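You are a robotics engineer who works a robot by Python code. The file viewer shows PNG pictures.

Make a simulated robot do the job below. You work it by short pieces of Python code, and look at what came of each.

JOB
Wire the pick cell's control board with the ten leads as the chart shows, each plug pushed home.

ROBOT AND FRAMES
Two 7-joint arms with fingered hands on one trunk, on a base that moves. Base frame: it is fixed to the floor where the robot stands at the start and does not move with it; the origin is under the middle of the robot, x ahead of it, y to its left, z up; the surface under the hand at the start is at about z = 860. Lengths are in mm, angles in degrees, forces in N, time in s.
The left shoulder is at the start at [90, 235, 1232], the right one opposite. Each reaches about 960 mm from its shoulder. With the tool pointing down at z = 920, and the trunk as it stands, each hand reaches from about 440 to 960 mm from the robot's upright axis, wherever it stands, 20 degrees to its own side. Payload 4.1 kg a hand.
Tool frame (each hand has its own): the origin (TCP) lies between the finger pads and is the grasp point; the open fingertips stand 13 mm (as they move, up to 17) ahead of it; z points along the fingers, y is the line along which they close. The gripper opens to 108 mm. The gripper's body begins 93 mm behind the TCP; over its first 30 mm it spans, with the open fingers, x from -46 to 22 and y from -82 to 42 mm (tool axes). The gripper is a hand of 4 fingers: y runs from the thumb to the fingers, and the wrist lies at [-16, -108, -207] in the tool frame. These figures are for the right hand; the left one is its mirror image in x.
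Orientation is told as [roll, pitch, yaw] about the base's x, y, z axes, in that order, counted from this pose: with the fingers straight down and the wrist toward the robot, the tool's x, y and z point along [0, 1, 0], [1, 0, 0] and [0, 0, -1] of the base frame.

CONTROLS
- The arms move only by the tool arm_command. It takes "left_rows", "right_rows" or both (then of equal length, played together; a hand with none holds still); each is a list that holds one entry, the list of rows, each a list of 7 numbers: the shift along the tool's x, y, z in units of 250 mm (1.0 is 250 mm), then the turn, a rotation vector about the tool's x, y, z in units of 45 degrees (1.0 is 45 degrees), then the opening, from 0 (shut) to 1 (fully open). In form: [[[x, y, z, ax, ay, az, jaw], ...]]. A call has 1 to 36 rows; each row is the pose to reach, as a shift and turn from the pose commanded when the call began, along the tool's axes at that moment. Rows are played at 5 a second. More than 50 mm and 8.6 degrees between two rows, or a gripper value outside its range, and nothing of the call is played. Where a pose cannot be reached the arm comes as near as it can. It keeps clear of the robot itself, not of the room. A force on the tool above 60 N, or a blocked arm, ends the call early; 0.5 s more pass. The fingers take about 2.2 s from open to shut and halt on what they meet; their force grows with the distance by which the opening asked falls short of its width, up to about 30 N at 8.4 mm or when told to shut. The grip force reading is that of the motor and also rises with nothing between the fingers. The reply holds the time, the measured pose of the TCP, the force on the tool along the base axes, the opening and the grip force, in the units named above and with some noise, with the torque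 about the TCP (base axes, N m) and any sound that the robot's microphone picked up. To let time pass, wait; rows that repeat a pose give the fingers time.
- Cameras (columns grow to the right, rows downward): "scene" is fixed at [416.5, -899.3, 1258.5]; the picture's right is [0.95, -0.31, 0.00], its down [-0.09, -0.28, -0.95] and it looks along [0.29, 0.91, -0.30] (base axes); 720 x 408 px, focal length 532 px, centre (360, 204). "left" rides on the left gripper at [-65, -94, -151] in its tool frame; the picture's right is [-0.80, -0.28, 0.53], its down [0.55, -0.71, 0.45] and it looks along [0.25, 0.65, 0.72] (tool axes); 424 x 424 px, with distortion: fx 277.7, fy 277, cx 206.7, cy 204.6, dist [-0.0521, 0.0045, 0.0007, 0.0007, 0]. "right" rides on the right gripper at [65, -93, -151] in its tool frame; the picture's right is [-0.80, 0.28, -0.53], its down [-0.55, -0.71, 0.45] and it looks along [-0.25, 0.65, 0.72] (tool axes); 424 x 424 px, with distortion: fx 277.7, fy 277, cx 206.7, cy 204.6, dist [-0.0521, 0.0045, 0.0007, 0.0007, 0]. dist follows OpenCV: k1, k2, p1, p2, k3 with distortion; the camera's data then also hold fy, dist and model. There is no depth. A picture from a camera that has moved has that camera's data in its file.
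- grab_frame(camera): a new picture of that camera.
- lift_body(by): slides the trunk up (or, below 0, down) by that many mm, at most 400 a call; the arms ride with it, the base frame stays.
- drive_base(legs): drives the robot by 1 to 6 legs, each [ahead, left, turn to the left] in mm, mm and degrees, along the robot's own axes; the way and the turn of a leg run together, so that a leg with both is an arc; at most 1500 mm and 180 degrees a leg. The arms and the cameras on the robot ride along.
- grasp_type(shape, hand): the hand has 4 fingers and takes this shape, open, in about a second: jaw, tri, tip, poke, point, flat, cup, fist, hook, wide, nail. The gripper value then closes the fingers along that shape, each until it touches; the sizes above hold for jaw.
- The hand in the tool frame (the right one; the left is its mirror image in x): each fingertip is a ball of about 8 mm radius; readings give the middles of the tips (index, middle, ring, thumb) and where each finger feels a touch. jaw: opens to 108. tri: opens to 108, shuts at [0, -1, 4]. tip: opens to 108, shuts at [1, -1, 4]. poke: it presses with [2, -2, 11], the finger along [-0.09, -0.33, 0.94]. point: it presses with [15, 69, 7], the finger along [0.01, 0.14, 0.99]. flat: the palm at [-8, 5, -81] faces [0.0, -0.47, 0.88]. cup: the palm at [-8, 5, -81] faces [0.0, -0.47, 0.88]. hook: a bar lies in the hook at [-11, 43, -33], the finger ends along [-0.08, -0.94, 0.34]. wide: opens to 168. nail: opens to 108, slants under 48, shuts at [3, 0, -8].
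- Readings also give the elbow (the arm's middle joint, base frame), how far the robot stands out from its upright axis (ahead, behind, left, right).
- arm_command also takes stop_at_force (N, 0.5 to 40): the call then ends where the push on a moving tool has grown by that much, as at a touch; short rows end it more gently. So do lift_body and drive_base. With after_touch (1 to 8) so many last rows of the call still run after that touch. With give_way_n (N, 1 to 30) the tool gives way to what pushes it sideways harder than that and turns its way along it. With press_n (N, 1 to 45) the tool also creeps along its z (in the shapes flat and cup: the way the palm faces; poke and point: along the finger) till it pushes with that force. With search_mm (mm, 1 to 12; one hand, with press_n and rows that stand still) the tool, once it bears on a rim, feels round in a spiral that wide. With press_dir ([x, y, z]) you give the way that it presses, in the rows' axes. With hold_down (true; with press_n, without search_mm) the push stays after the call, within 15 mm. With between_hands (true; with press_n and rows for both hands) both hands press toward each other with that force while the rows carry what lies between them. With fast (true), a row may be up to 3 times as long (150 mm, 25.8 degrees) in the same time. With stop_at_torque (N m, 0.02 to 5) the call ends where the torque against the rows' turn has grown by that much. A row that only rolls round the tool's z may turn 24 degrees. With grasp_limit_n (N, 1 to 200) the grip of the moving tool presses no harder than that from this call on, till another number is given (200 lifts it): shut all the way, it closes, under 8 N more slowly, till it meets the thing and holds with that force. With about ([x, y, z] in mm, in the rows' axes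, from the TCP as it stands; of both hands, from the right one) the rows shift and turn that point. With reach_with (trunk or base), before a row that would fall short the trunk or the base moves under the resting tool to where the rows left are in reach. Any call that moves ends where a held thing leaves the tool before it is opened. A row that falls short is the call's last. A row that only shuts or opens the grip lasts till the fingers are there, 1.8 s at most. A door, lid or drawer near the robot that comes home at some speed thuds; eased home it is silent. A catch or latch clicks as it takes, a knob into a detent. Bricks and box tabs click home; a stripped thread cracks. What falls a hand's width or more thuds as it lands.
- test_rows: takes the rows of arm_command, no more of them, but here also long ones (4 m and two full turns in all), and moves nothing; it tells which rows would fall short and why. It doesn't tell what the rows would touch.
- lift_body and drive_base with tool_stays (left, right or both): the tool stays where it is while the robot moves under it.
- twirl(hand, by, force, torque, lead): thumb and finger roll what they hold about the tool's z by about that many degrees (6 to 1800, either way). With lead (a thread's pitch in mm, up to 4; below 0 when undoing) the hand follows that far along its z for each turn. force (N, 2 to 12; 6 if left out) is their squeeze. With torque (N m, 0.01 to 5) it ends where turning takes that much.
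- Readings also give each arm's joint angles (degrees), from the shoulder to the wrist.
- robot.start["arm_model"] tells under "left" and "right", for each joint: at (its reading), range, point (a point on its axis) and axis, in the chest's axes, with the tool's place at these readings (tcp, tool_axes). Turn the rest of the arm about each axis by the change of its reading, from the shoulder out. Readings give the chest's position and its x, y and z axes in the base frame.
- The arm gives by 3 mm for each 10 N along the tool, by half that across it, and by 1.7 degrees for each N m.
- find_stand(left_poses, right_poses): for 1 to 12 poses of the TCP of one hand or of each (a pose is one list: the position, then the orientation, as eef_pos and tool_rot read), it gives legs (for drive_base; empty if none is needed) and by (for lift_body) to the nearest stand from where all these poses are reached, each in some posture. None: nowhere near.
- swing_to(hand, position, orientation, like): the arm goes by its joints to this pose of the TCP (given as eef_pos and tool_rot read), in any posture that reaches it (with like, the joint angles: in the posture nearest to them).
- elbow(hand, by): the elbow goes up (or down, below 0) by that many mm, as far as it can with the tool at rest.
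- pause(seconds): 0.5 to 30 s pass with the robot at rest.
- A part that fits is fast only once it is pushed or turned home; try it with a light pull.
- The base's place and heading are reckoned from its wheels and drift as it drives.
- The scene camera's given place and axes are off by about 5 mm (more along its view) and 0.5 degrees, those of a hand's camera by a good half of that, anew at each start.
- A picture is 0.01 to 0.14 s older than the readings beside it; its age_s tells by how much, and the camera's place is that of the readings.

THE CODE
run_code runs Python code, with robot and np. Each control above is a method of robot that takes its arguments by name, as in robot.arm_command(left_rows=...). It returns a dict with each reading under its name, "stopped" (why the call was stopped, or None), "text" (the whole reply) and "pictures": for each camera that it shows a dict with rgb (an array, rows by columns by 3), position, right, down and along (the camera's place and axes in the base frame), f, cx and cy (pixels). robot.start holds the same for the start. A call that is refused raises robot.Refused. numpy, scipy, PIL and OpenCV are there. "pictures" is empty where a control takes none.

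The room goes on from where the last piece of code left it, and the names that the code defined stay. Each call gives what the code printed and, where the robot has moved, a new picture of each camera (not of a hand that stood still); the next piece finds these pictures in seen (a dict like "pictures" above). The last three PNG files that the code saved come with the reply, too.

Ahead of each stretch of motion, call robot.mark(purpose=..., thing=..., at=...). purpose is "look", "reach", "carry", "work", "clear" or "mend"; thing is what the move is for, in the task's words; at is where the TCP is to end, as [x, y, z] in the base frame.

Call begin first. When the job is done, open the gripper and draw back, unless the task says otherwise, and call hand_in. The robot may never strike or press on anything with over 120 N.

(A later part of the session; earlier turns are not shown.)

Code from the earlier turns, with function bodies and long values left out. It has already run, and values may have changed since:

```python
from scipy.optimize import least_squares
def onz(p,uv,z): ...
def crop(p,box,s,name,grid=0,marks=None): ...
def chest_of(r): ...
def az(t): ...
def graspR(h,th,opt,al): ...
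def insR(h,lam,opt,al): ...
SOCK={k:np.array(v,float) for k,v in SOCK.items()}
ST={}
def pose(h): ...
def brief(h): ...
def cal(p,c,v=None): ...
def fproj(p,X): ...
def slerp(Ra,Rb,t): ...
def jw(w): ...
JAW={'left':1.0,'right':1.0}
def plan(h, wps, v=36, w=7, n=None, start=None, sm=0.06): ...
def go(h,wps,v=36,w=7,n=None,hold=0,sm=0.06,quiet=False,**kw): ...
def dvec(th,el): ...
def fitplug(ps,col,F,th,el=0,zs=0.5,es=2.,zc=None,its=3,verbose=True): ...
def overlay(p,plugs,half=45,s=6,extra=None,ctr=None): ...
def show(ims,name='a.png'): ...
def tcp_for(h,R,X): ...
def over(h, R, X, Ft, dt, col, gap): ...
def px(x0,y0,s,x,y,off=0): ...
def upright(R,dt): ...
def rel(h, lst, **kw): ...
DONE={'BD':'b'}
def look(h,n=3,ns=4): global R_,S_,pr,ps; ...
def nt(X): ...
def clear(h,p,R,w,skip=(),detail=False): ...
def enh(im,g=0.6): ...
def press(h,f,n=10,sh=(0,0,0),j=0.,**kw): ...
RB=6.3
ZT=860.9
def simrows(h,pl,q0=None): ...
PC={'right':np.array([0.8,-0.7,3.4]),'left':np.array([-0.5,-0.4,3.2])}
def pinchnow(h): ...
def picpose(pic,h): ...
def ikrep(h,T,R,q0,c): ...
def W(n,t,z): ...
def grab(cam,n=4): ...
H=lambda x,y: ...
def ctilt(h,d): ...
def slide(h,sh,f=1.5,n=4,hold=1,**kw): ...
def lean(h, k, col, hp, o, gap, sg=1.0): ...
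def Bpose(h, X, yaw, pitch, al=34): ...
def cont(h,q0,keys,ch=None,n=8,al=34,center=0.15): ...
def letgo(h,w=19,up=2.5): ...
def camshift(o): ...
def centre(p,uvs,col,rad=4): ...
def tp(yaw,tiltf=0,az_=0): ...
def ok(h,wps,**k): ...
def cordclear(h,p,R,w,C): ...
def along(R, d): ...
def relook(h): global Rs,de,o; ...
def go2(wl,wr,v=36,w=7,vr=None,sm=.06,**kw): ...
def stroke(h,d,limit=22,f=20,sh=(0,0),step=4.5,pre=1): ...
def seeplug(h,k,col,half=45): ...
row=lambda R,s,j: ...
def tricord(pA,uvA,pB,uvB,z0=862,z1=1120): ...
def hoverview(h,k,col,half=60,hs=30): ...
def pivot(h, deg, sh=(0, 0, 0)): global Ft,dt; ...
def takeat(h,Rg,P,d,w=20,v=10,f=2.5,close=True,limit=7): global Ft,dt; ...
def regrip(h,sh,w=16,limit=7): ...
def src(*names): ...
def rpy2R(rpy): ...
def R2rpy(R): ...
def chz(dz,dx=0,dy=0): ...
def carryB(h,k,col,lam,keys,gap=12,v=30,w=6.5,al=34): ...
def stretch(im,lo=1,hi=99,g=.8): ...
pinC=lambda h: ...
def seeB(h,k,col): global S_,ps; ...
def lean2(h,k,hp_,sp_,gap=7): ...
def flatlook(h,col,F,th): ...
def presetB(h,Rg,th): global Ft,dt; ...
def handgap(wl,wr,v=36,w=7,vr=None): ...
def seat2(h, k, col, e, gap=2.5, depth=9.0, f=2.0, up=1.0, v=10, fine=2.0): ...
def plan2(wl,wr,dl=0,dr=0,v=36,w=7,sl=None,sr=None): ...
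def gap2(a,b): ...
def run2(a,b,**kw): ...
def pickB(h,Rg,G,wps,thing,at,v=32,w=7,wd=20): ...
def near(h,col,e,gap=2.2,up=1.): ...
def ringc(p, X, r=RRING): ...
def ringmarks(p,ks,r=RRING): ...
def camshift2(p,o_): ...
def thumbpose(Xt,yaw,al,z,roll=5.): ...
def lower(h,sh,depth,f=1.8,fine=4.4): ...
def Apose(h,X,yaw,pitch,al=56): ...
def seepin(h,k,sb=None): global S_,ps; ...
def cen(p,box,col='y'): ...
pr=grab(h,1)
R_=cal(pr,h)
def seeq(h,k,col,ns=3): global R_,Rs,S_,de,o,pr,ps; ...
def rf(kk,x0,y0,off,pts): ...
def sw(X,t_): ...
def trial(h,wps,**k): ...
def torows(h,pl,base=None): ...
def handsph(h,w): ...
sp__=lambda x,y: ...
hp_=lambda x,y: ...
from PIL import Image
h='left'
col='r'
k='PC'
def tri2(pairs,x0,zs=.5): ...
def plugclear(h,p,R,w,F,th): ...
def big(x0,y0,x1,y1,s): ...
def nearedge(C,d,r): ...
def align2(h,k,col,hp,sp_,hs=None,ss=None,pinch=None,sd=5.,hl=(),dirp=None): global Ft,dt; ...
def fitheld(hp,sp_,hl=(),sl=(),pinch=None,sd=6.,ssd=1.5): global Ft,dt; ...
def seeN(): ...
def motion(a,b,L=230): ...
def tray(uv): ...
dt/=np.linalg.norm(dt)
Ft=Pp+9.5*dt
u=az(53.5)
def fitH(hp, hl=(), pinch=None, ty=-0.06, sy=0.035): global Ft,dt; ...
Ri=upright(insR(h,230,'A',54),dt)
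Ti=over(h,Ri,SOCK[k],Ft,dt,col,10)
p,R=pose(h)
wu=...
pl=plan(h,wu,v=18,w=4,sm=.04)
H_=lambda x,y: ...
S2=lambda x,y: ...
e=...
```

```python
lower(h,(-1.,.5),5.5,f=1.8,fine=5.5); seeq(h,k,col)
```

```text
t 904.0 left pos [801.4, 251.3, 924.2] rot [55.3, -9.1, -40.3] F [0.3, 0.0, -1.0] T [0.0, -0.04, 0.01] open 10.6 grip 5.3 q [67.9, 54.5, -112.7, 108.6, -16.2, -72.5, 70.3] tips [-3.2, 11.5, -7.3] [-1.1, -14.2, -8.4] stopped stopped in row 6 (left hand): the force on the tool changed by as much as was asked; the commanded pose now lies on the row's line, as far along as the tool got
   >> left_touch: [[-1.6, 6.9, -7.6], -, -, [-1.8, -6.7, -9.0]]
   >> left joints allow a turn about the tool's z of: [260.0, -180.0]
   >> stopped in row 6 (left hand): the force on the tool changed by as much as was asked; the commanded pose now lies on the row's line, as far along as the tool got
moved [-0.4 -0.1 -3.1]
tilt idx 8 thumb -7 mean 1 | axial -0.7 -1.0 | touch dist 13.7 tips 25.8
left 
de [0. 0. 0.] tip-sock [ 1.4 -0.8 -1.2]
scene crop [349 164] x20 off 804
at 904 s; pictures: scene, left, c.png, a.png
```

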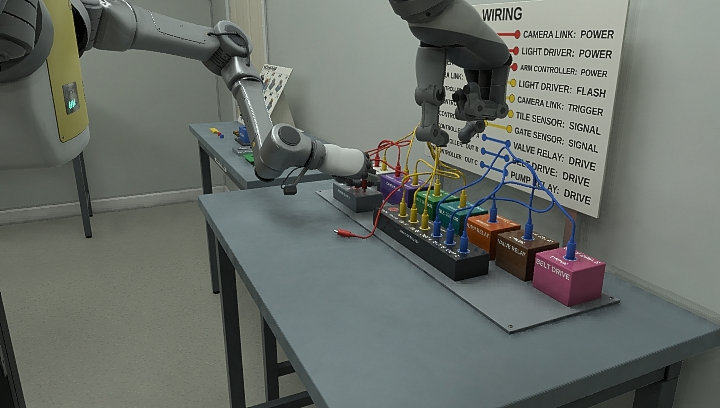

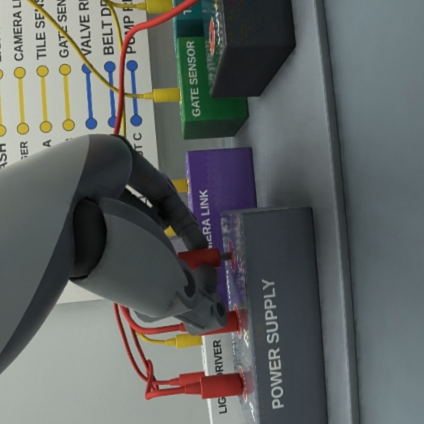

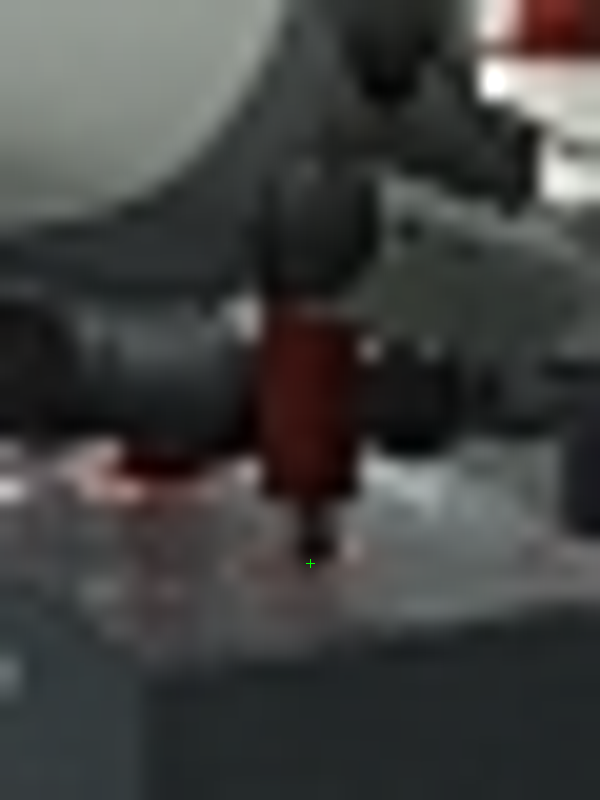

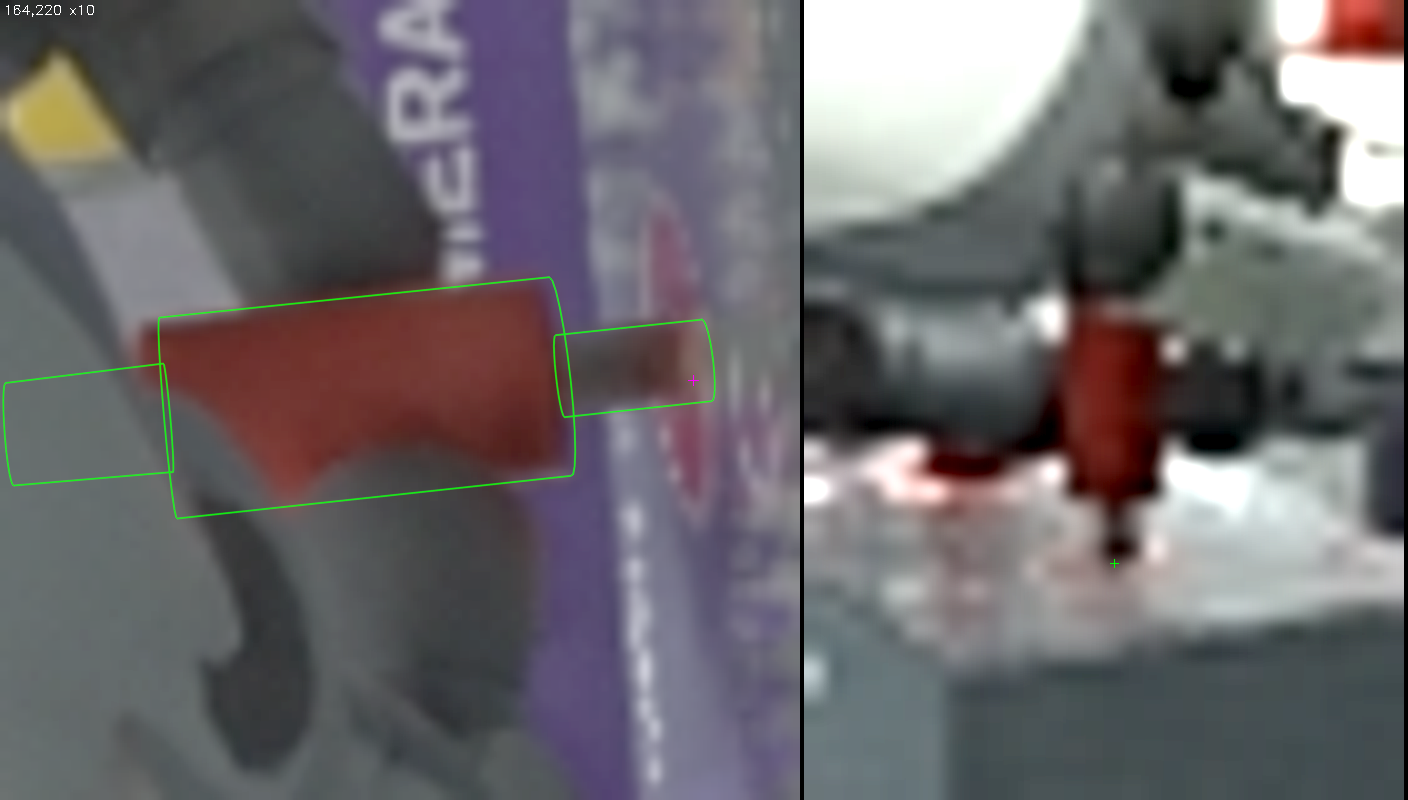

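```python
stroke(h,13.5,limit=20,f=17,sh=(-.2,.1),step=3.4); seeq(h,k,col)
```

```text
!! heard: snap
t 905.5 left pos [800.5, 253.2, 914.6] rot [55.5, -9.3, -40.2] F [-0.2, 1.7, 9.3] T [-0.1, 0.1, -0.03] open 9.2 grip 20.0 q [66.8, 53.7, -112.5, 107.0, -17.0, -72.2, 70.8] tips [-4.0, 10.2, -7.5] [-2.6, -13.3, -10.0] stopped None
   >> left_touch: [[-2.9, 6.0, -7.8], -, -, [-2.3, -7.6, -8.8]]
   >> left joints allow a turn about the tool's z of: [260.0, -180.0]
   >> heard: snap
moved [-0.9  1.9 -9.6]
tilt idx 5 thumb 12 mean 8 | axial -0.4 -0.6 | touch dist 13.6 tips 23.7
left 
de [0. 0. 0.] tip-sock [  1.8  -0.2 -11.1]
scene crop [349 164] x20 off 804
at 905 s; pictures: scene, left, c.png, a.png
```

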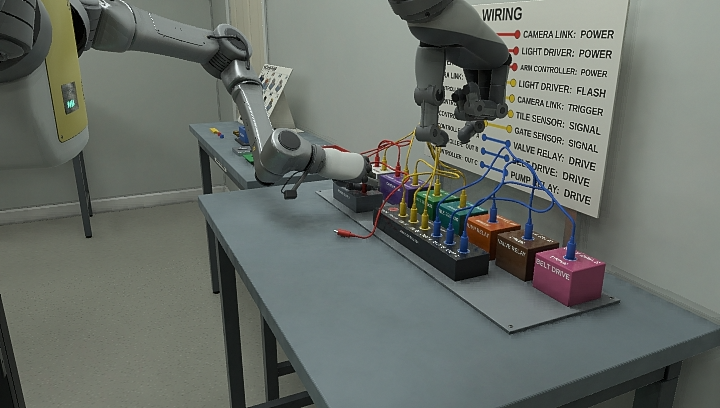

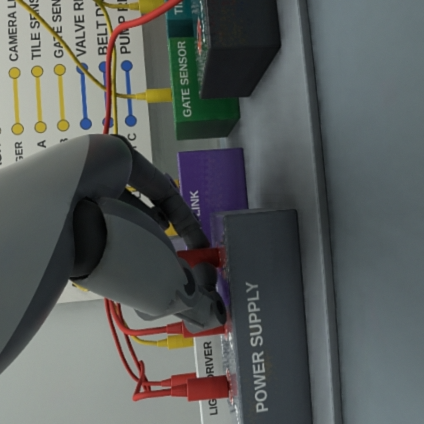

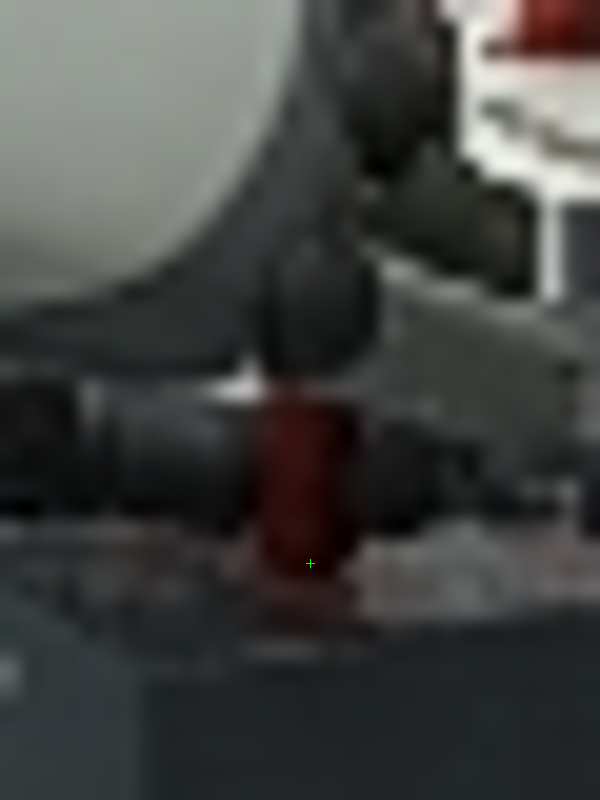

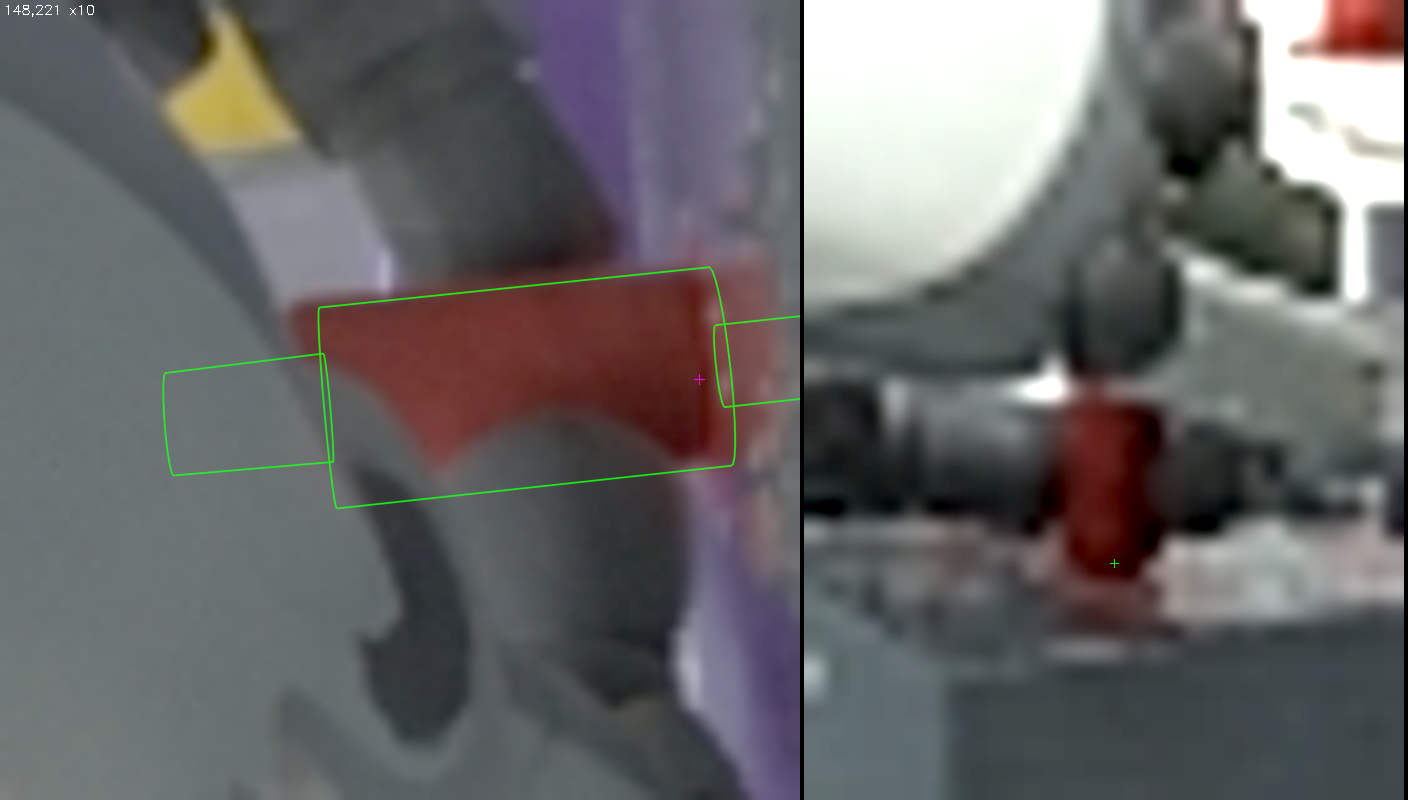

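```python
DONE['PC']='r'
ps=grab('scene',8); S_=cal(ps,'scene')
show([enh(crop(S_,(325,160,425,250),10,'c.png'))])
Y=onz(S_,np.array([[336.5,232.],[350,235.]]),ZT+RB); print(Y)
Fl,thl,_=fitplug([S_],'r',Y[0],150,zs=.3,es=1.)
Image.fromarray(enh(overlay(S_,[(Fl,dvec(thl,0),'r')],half=20,s=20))).save('b.png')
```

```text
[[686.9 106.7 867.2]
 [708.8  81.6 867.2]]
plug F [692.1 106.7 867.2] th 128.9 el 0.0 dr [-0.2] rms 0.13
at 905 s; pictures: c.png, a.png, b.png
```

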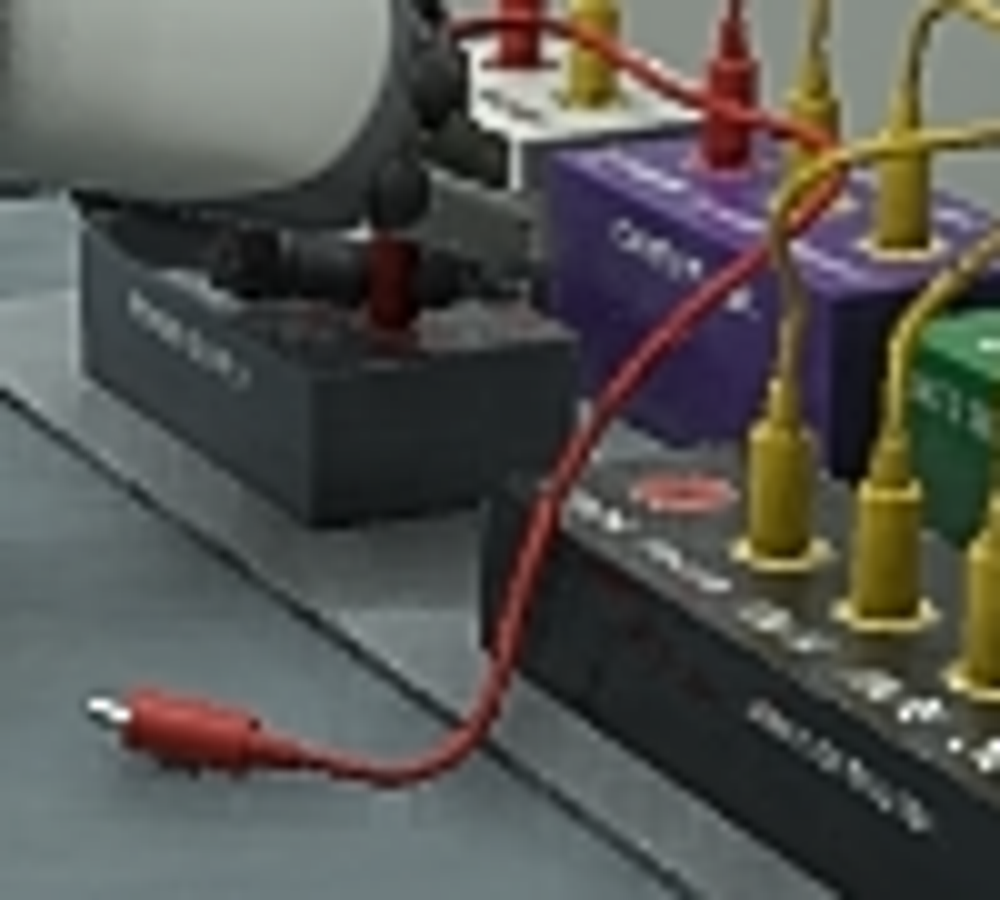

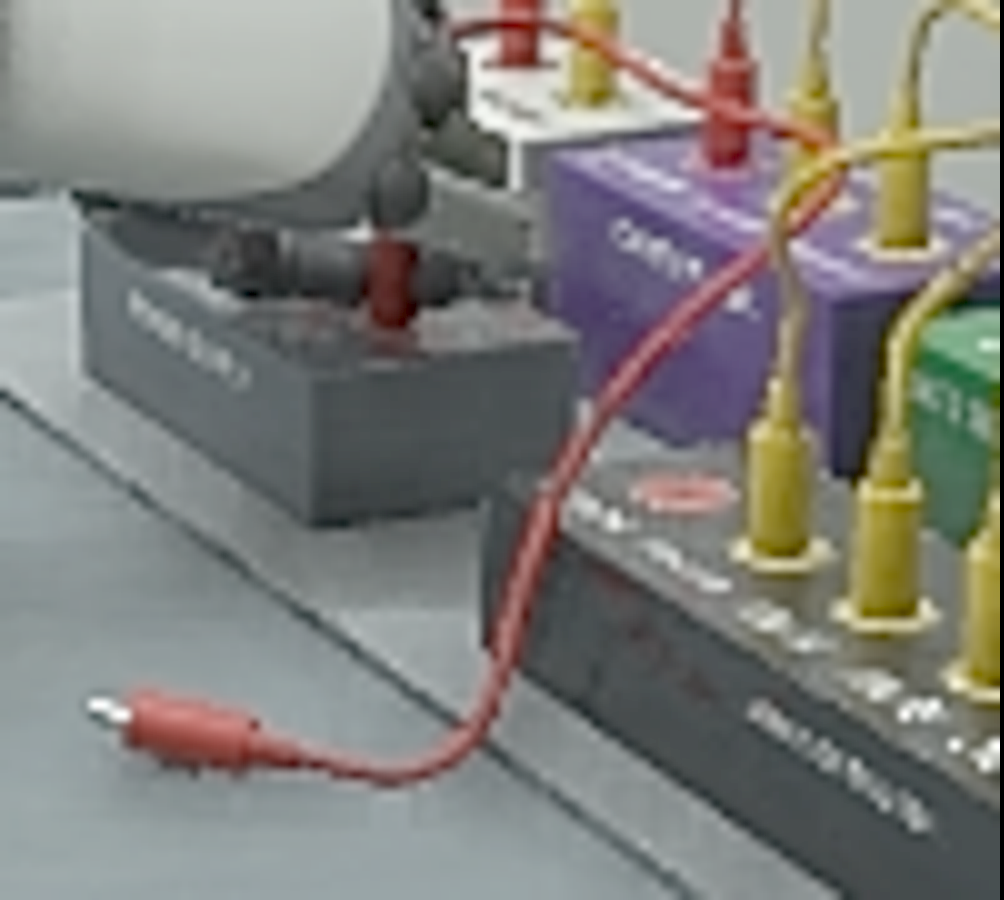

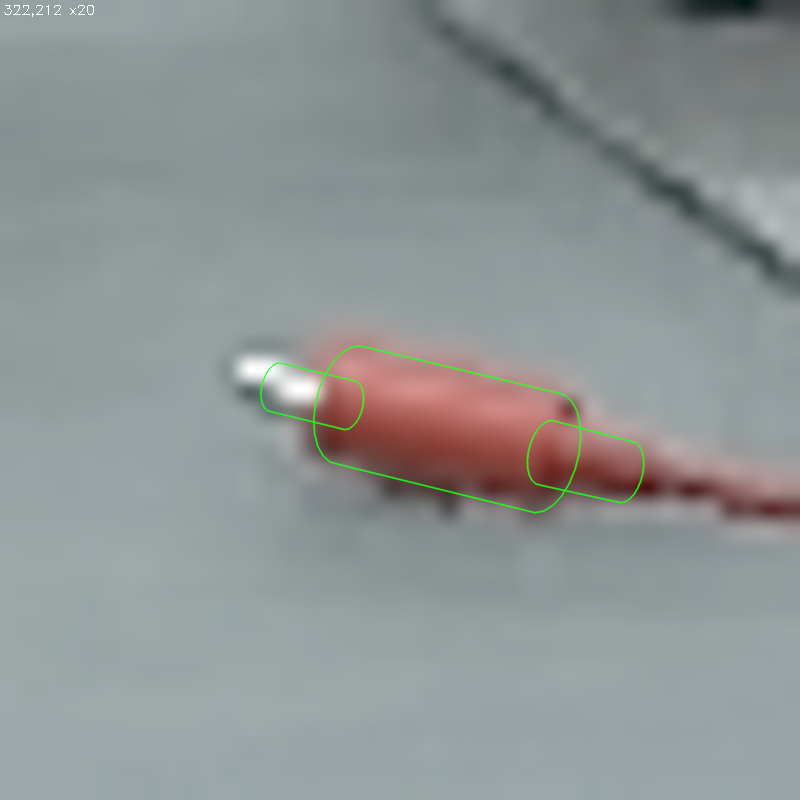

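```python
p,R=pose('left'); p=p+[0,0,3.5]
Fl=np.array([691,107,ZT+RB]); thl=129.
Rg=graspR('right',thl,'A',74); G=Fl-15.5*az(thl); G[2]=870.5; T=tcp_for('right',Rg,G); print(T,R2rpy(Rg),clear('right',T,Rg,23,skip=('table',),detail=True))
Rp=rpy2R([10,0,-45]); Pp_=np.array([670,430,1090.])
w0=[(p+50*az(228)+[0,0,28],R,jw(20))]
wl=[(p+95*az(205)+[0,0,80],slerp(R,Rp,.3),jw(22)),(Pp_,Rp,jw(24))]
wr=[((690,-120,1060),slerp(pose('right')[1],Rg,.6),jw(23)),(T+[-6,-8,85],Rg,jw(23)),(T+[0,0,46],Rg,jw(23))]
a,b=plan2(w0+wl,wr,sl=(p,R,jw(18))); print(len(a),gap2(a,b)); print([clear('left',x[0],x[1],20) for x in a[:8]]); simrows('left',a); qg=simrows('right',b)
print(robot.test_rows(left_rows=[torows('left',a)],right_rows=[torows('right',b)])['text'].split('\n')[0][:300])
ch=chest_of(ST)
Kc2=W(784,24,0)
for lam,al in ((143,58),(143,64),(143,70)):
    Ri=insR('right',lam,'A',al); Tq=tcp_for('right',Ri,Kc2+RB*az(142.6)+[0,0,895]); print('corner',al,clear('right',Tq,Ri,12,skip=('ctrl',),detail=True),ikrep('right',Tq,Ri,qg,ch))
    Tq=tcp_for('right',Ri,SOCK['AP']+[0,0,14]); print('AP',al,clear('right',Tq,Ri,12,skip=('ctrl',),detail=True),ikrep('right',Tq,Ri,qg,ch))
```

```text
[700.3  95.5 862.4] [16.  0. 39.] (19.0, 'board', [-28.0, 29.0, -38.0])
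18 [541, 501, 452, 409, 381, 371, 369, 370, 373, 378, 381, 378, 359, 334, 310, 296, 294, 295]
[-0.4, 15.2, 37.9, 54.6, 66.0, 70.5, 78.0, 87.0]
sim: q [107, 102, -122, 125, 92, -28, -10] worst 0 minmarg 9 arm 117 maxstep 25 elbow [ 274.  592. 1420.]
sim: q [67, 33, -87, 104, 41, -42, 69] worst 0 minmarg 10 arm 186 maxstep 5 elbow [ 561. -349. 1171.]
every row is in reach
corner 58 (19.7, 'psu', [9.0, 35.0, -62.0]) e 0/0 mg 27 q [53, 4, -84, 77, -14, -78, 29] elb [ 507. -187. 1047.] arm 99
AP 58 (17.2, 'plugAT', [1.0, -25.0, -14.0]) e 0/0 mg 31 q [57, 8, -83, 78, -10, -75, 28] elb [ 528. -209. 1072.] arm 124
corner 64 (18.0, 'psu', [9.0, 35.0, -62.0]) e 0/0 mg 25 q [51, 2, -84, 73, -21, -78, 27] elb [ 495. -178. 1035.] arm 81
AP 64 (17.5, 'plugAT', [1.0, -25.0, -14.0]) e 0/0 mg 29 q [55, 6, -83, 75, -16, -75, 26] elb [ 518. -201. 1059.] arm 107
corner 70 (2.2, 'table', [65.0, -93.0, -151.0]) e 0/0 mg 23 q [49, 0, -84, 69, -28, -78, 25] elb [ 483. -169. 1024.] arm 63
AP 70 (17.8, 'plugAT', [1.0, -25.0, -14.0]) e 0/0 mg 28 q [53, 5, -82, 72, -23, -76, 24] elb [ 508. -193. 1047.] arm 88
at 905 s; pictures: scene
```

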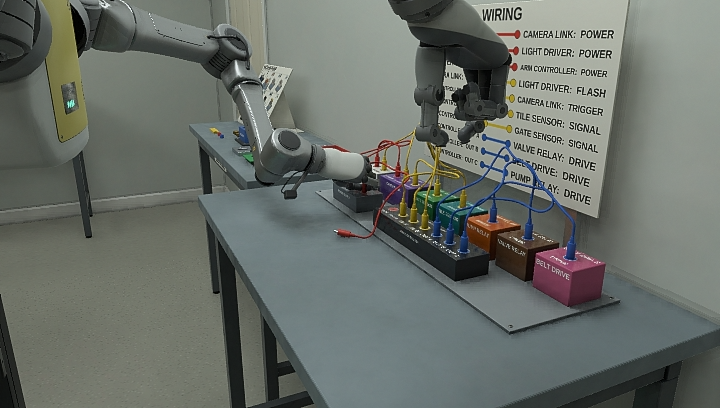

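```python
Rg=graspR('right',thl,'A',64); G=Fl-16.5*az(thl); G[2]=870.5; T=tcp_for('right',Rg,G)
Rp=rpy2R([45,0,-50]); Pp_=np.array([710,430,1060.])
p,R=pose('left'); p=p+[0,0,3.5]
wl=[(p+45*az(228)+[0,0,24],R,jw(20)),(p+85*az(205)+[0,0,70],slerp(R,Rp,.3),jw(22)),(Pp_,Rp,jw(24))]
wr=[((690,-120,1060),slerp(pose('right')[1],Rg,.6),jw(23)),(T+[-6,-8,85],Rg,jw(23)),(T+[0,0,46],Rg,jw(23))]
a,b=plan2(wl,wr,sl=(p,R,jw(18))); print(len(a),min(gap2(a,b))); simrows('left',a); simrows('right',b)
t=robot.test_rows(left_rows=[torows('left',a)],right_rows=[torows('right',b)])['text']; print(t.split('\n')[0][:300])
if 'every row' in t:
    robot.mark(purpose='clear',thing='red plug in POWER SUPPLY: C',at=[float(x) for x in Pp_])
    letgo('left',18,up=3.5)
    p,R=pose('left'); wl[0]=(p+45*az(228)+[0,0,24],R,jw(20))
    a,b=plan2(wl,wr,v=30)
    robot.mark(purpose='reach',thing='last plug of the red lead',at=[float(x) for x in T])
    run2(a,b)
    h='right'; k='AP'; look(h,n=2,ns=4)
    show([enh(overlay(R_,[(Fl,dvec(thl,0),col)],half=60,s=7)),enh(overlay(S_,[(Fl,dvec(thl,0),col)],half=30,s=14))])
```

```text
18 272
sim: q [80, 98, -115, 125, -8, -28, 52] worst 0 minmarg 13 arm 117 maxstep 9 elbow [ 298.  599. 1381.]
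sim: q [65, 35, -86, 102, 49, -33, 65] worst 0 minmarg 11 arm 171 maxstep 5 elbow [ 555. -362. 1167.]
every row is in reach
released [-1.0, 0.3, -0.5] None
22 rows every row is in reach
t 912.2 left pos [709.9, 428.4, 1058.2] rot [44.9, -0.2, -50.2] F [-0.6, -0.2, -0.9] T [-0.01, -0.01, 0.0] open 22.5 grip 0.0 q [79.5, 99.1, -114.6, 126.5, -8.3, -29.0, 51.4] tips [-1.5, 20.0, -7.0] [0.2, -20.2, -9.4] stopped None
   >> left joints allow a turn about the tool's z of: [240.0, -100.0]
   >> right joints allow a turn about the tool's z of: [140.0, -20.0]
t 912.2 right pos [698.6, 96.8, 907.4] rot [26.0, 0.3, 38.9] F [-0.9, 0.1, 0.4] T [-0.02, 0.0, -0.01] open 21.4 grip 0.1 q [64.3, 35.1, -85.0, 103.8, 48.4, -33.9, 65.7] tips [1.7, 19.1, -6.2] [-1.1, -18.8, -9.1] stopped None
   >> left joints allow a turn about the tool's z of: [240.0, -100.0]
   >> right joints allow a turn about the tool's z of: [140.0, -20.0]
at 912 s; pictures: scene, right, left, a.png
```

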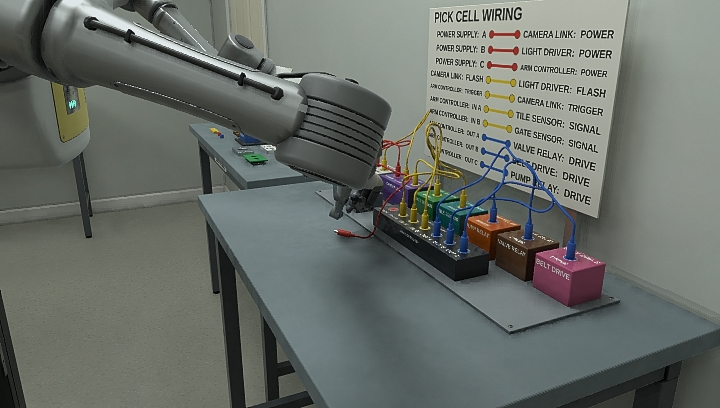

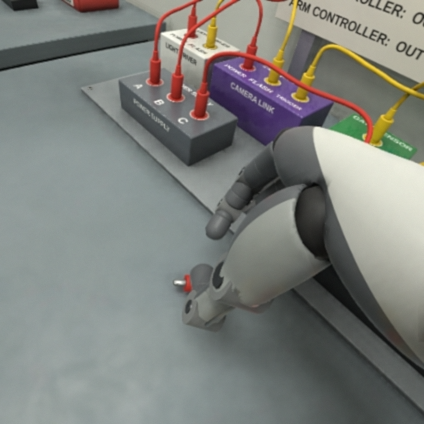

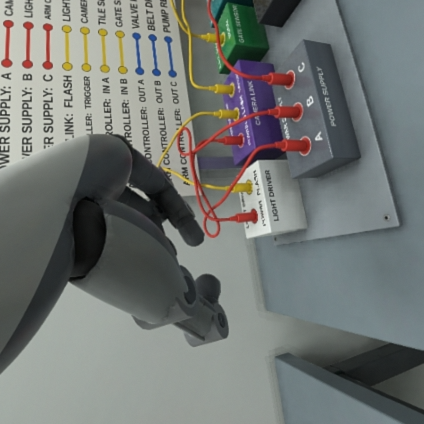

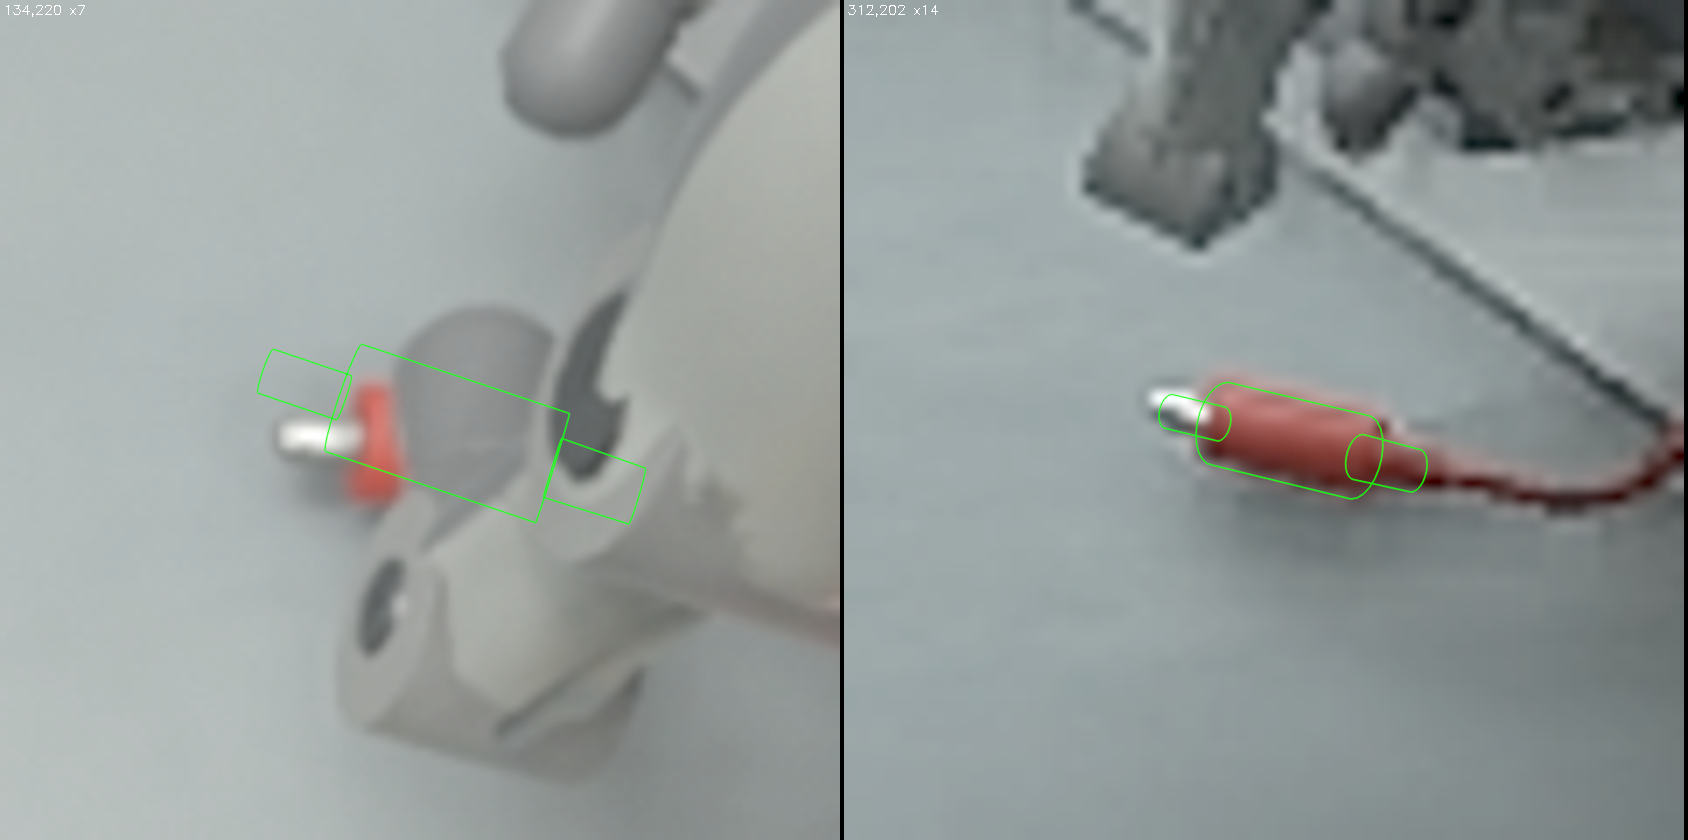

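```python
H_=lambda x,y:px(134,220,7,x,y,0); S2=lambda x,y:px(312,202,14,x,y,844)
hp=[(0,H_(354,442),.4),(9.5,H_(274,437),.5)]; sp_=[(9.5,S2(1147,403),.5),(0,S2(1205,419),.5),(-25,S2(1368,458),.5),(-35.3,S2(1440,472),.6)]
def res(x):
    d=dvec(x[3],x[4]); F=x[:3]
    return np.concatenate([(fproj(R_,F+d*s)[0]-uv)/g for s,uv,g in hp]+[(fproj(S_,F+d*s)[0]+x[5:7]-uv)/g for s,uv,g in sp_]+[x[5:7]/.6])
s=least_squares(res,np.r_[Fl,140,5,0,0]); print(s.x,np.sqrt(np.diag(np.linalg.inv(s.jac.T@s.jac))),s.fun); F_,th_,el_=s.x[:3],s.x[3],s.x[4]; d_=dvec(th_,el_); print(d_,'rear',F_-25*d_)
show([enh(overlay(R_,[(F_,d_,col)],half=40,s=10)),enh(overlay(S_,[(F_,d_,col)],half=25,s=16))])
```

```text
[688.3 100.4 870.8 150.2   9.8  -0.4   0. ] [0.5 0.7 1.7 3.8 2.7 0.3 0.6] [ 0.5 -0.  -0.9  0.1  0.  -0.   0.5 -0.2  0.3 -0.1 -0.3  0.2 -0.7  0. ]
[-0.9  0.5  0.2] rear [709.7  88.2 866.5]
at 912 s; pictures: a.png
```

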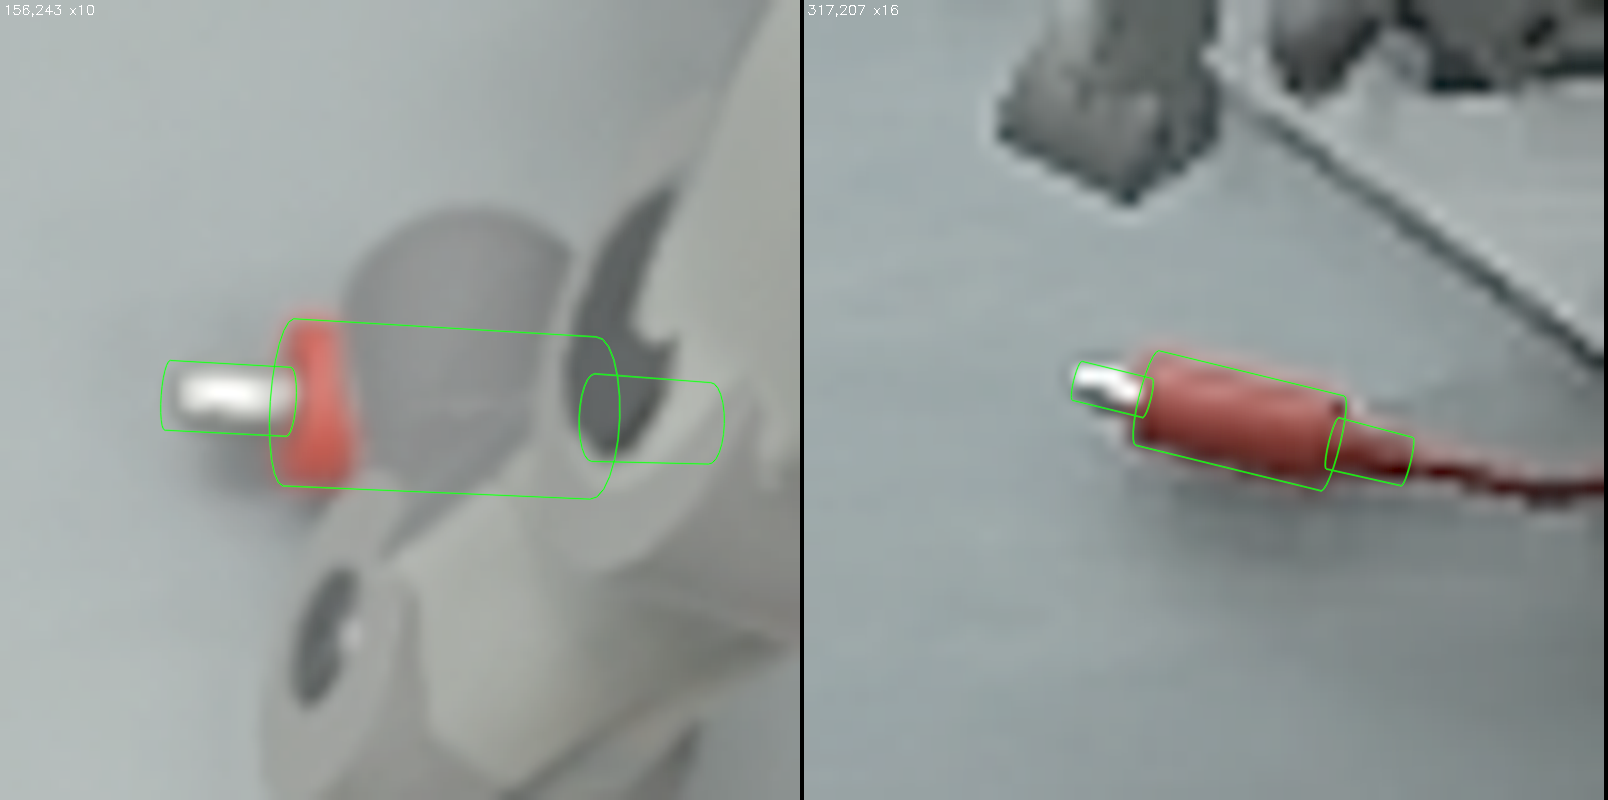

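```python
Rg=graspR(h,th_,'A',62); G=F_-13.5*d_; G[2]=870.5; T=tcp_for(h,Rg,G); p,R=picpose(pr,h); pm,Rm=pose(h)
go(h,[(T+(pm-p)+[0,0,14],Rg,jw(22))],v=14,w=5)
look(h,n=2,ns=4)
show([enh(overlay(R_,[(F_,d_,col)],half=40,s=10)),enh(overlay(S_,[(F_,d_,col)],half=25,s=16))]); print(picpose(pr,h)[0],pose(h)[0])
```

```text
t 914.1 right pos [696.9, 94.9, 876.1] rot [28.2, -0.1, 60.3] F [-0.7, -0.1, -0.1] T [-0.01, 0.01, 0.06] open 21.4 grip 0.1 q [73.0, 30.6, -90.7, 90.0, 102.8, -26.7, 7.1] tips [1.7, 19.1, -6.2] [-1.1, -18.8, -9.1] stopped None
   >> right joints allow a turn about the tool's z of: [0.0, -60.0]
   err [0.7 0.2 1.4] ang 0.3
[696.9  95.7 877.4] [696.9  94.9 876.1]
at 914 s; pictures: scene, right, a.png
```

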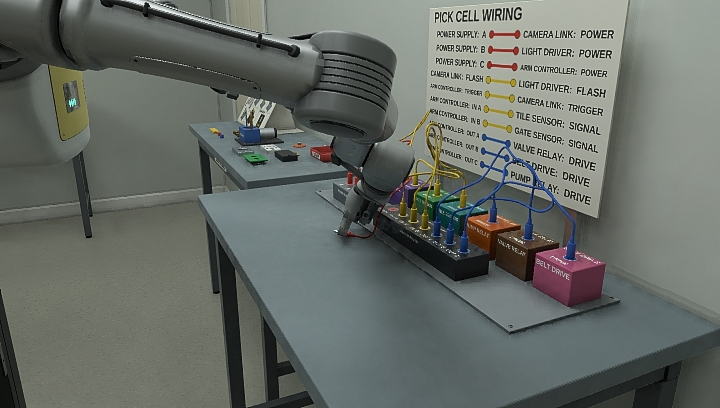

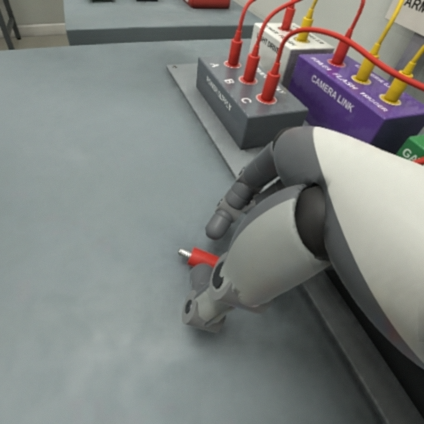

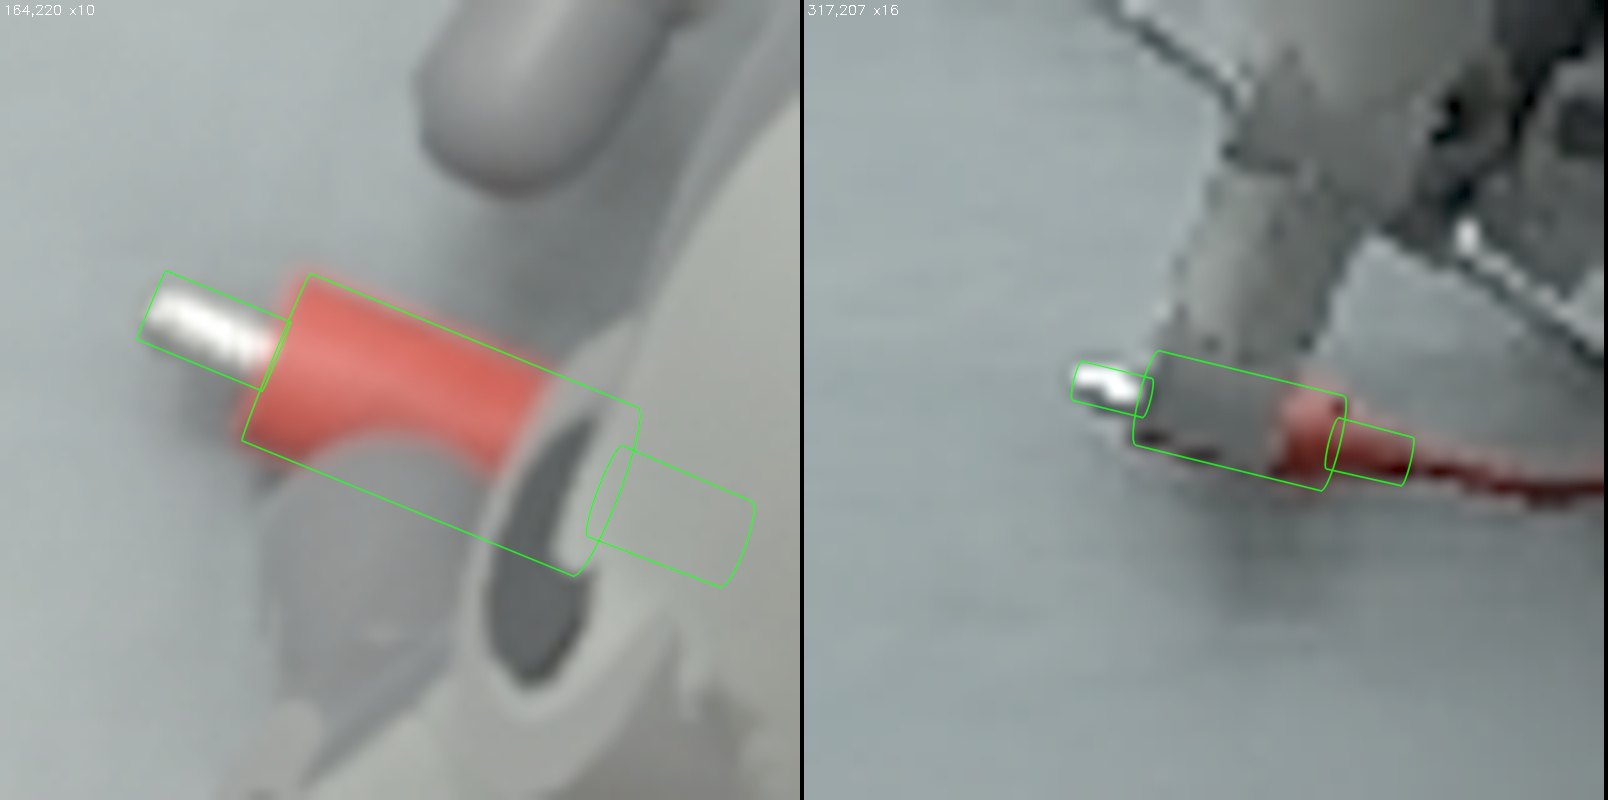

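```python
dt=Rg.T@d_; Ft=PC[h]+Rg.T@(F_-(F_-13.5*d_))
def Rp_(t,Rend): return slerp(Rg,Rend,t)
Ri=upright(insR(h,146,'A',72),dt); Ti=over(h,Ri,SOCK[k],Ft,dt,col,11); print(R2rpy(Ri))
wA=[(tcp_for(h,Rp_(t,Ri),X),Rp_(t,Ri),0.) for X,t in [((700,96,900),.12),((715,105,930),.5),((765,118,948),.9)]]+[(Ti,Ri,0.)]
pl=plan(h,[(T,Rg,0.)]+wA,v=24,w=7); print(len(pl),[clear(h,x[0],x[1],12) for x in pl]); simrows(h,pl)
if ok(h,[(T-[0,0,2],Rg,0.)]+wA,v=24,w=7):
    r=rel(h,[([0,0,-z],jw(22)) for z in (5,9,12.5,15.5,17)],stop_at_force=2.0); print('down',pose(h)[0]-T,ST[h+'_ft_force'],'stop' if ST['stopped'] else None,ST[h+'_touch'])
    press(h,3.5,n=3,grasp_limit_n=5); JAW[h]=0; ctilt(h,dt)
    robot.mark(purpose='carry',thing='red plug to ARM CONTROLLER: POWER',at=[float(x) for x in Ti])
    rel(h,[([0,0,8],0.),([0,0,16],0.)]); brief(h); ctilt(h,dt)
    look(h,n=1,ns=2); p,R=picpose(pr,h); show([enh(overlay(R_,[(p+R@Ft,R@dt,col)],half=40,s=10)),enh(overlay(S_,[(p+R@Ft,R@dt,col)],half=25,s=16))])
```

```text
[-71.8   0.   56. ]
20 [11.4, 9.5, 8.1, 14.0, 21.0, 26.6, 33.0, 39.6, 45.7, 46.0, 45.1, 42.0, 38.0, 34.5, 32.0, 30.9, 30.5, 28.4, 21.4, 16.6]
sim: q [84, 7, -121, 83, 7, -81, 58] worst 0 minmarg 26 arm 26 maxstep 20 elbow [ 585. -154. 1222.]
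20 rows: every row is in reach
down [-0.3 -1.3 -1.2] [0.0, -0.9, 1.0] stop [[-2.9, 14.8, 0.4], None, None, None]
t 917.6 right pos [697.4, 92.7, 860.3] rot [28.1, -0.1, 60.3] F [-0.1, 0.0, 3.9] T [0.0, -0.02, -0.05] open 9.3 grip 4.8 q [72.5, 29.8, -91.4, 88.4, 104.1, -26.1, 5.2] tips [2.9, 11.1, -7.7] [0.8, -13.1, -8.9] stopped None
   >> right_touch: [[2.4, 5.7, -6.9], -, -, [-0.5, -6.4, -6.0]]
   >> right joints allow a turn about the tool's z of: [0.0, -60.0]
moved [ 0.  -1.  -1.2]
tilt idx 10 thumb 25 mean 17 | axial -0.2 -0.3 | touch dist 12.5 tips 24.3
t 918.4 right pos [697.8, 91.9, 875.2] rot [28.1, -0.1, 60.3] F [-0.1, -0.3, 0.6] T [-0.02, -0.01, -0.01] open 8.4 grip 3.0 q [73.8, 30.9, -91.4, 90.3, 103.5, -26.2, 7.2] tips [2.9, 12.1, -7.3] [0.8, -13.1, -8.9] stopped None
   >> right_touch: [[3.2, 6.4, -8.1], -, -, [0.7, -6.7, -7.6]]
   >> right joints allow a turn about the tool's z of: [0.0, -70.0]
tilt idx -9 thumb 11 mean 1 | axial 0.0 0.3 | touch dist 13.3 tips 25.3
at 919 s; pictures: scene, right, a.png
```

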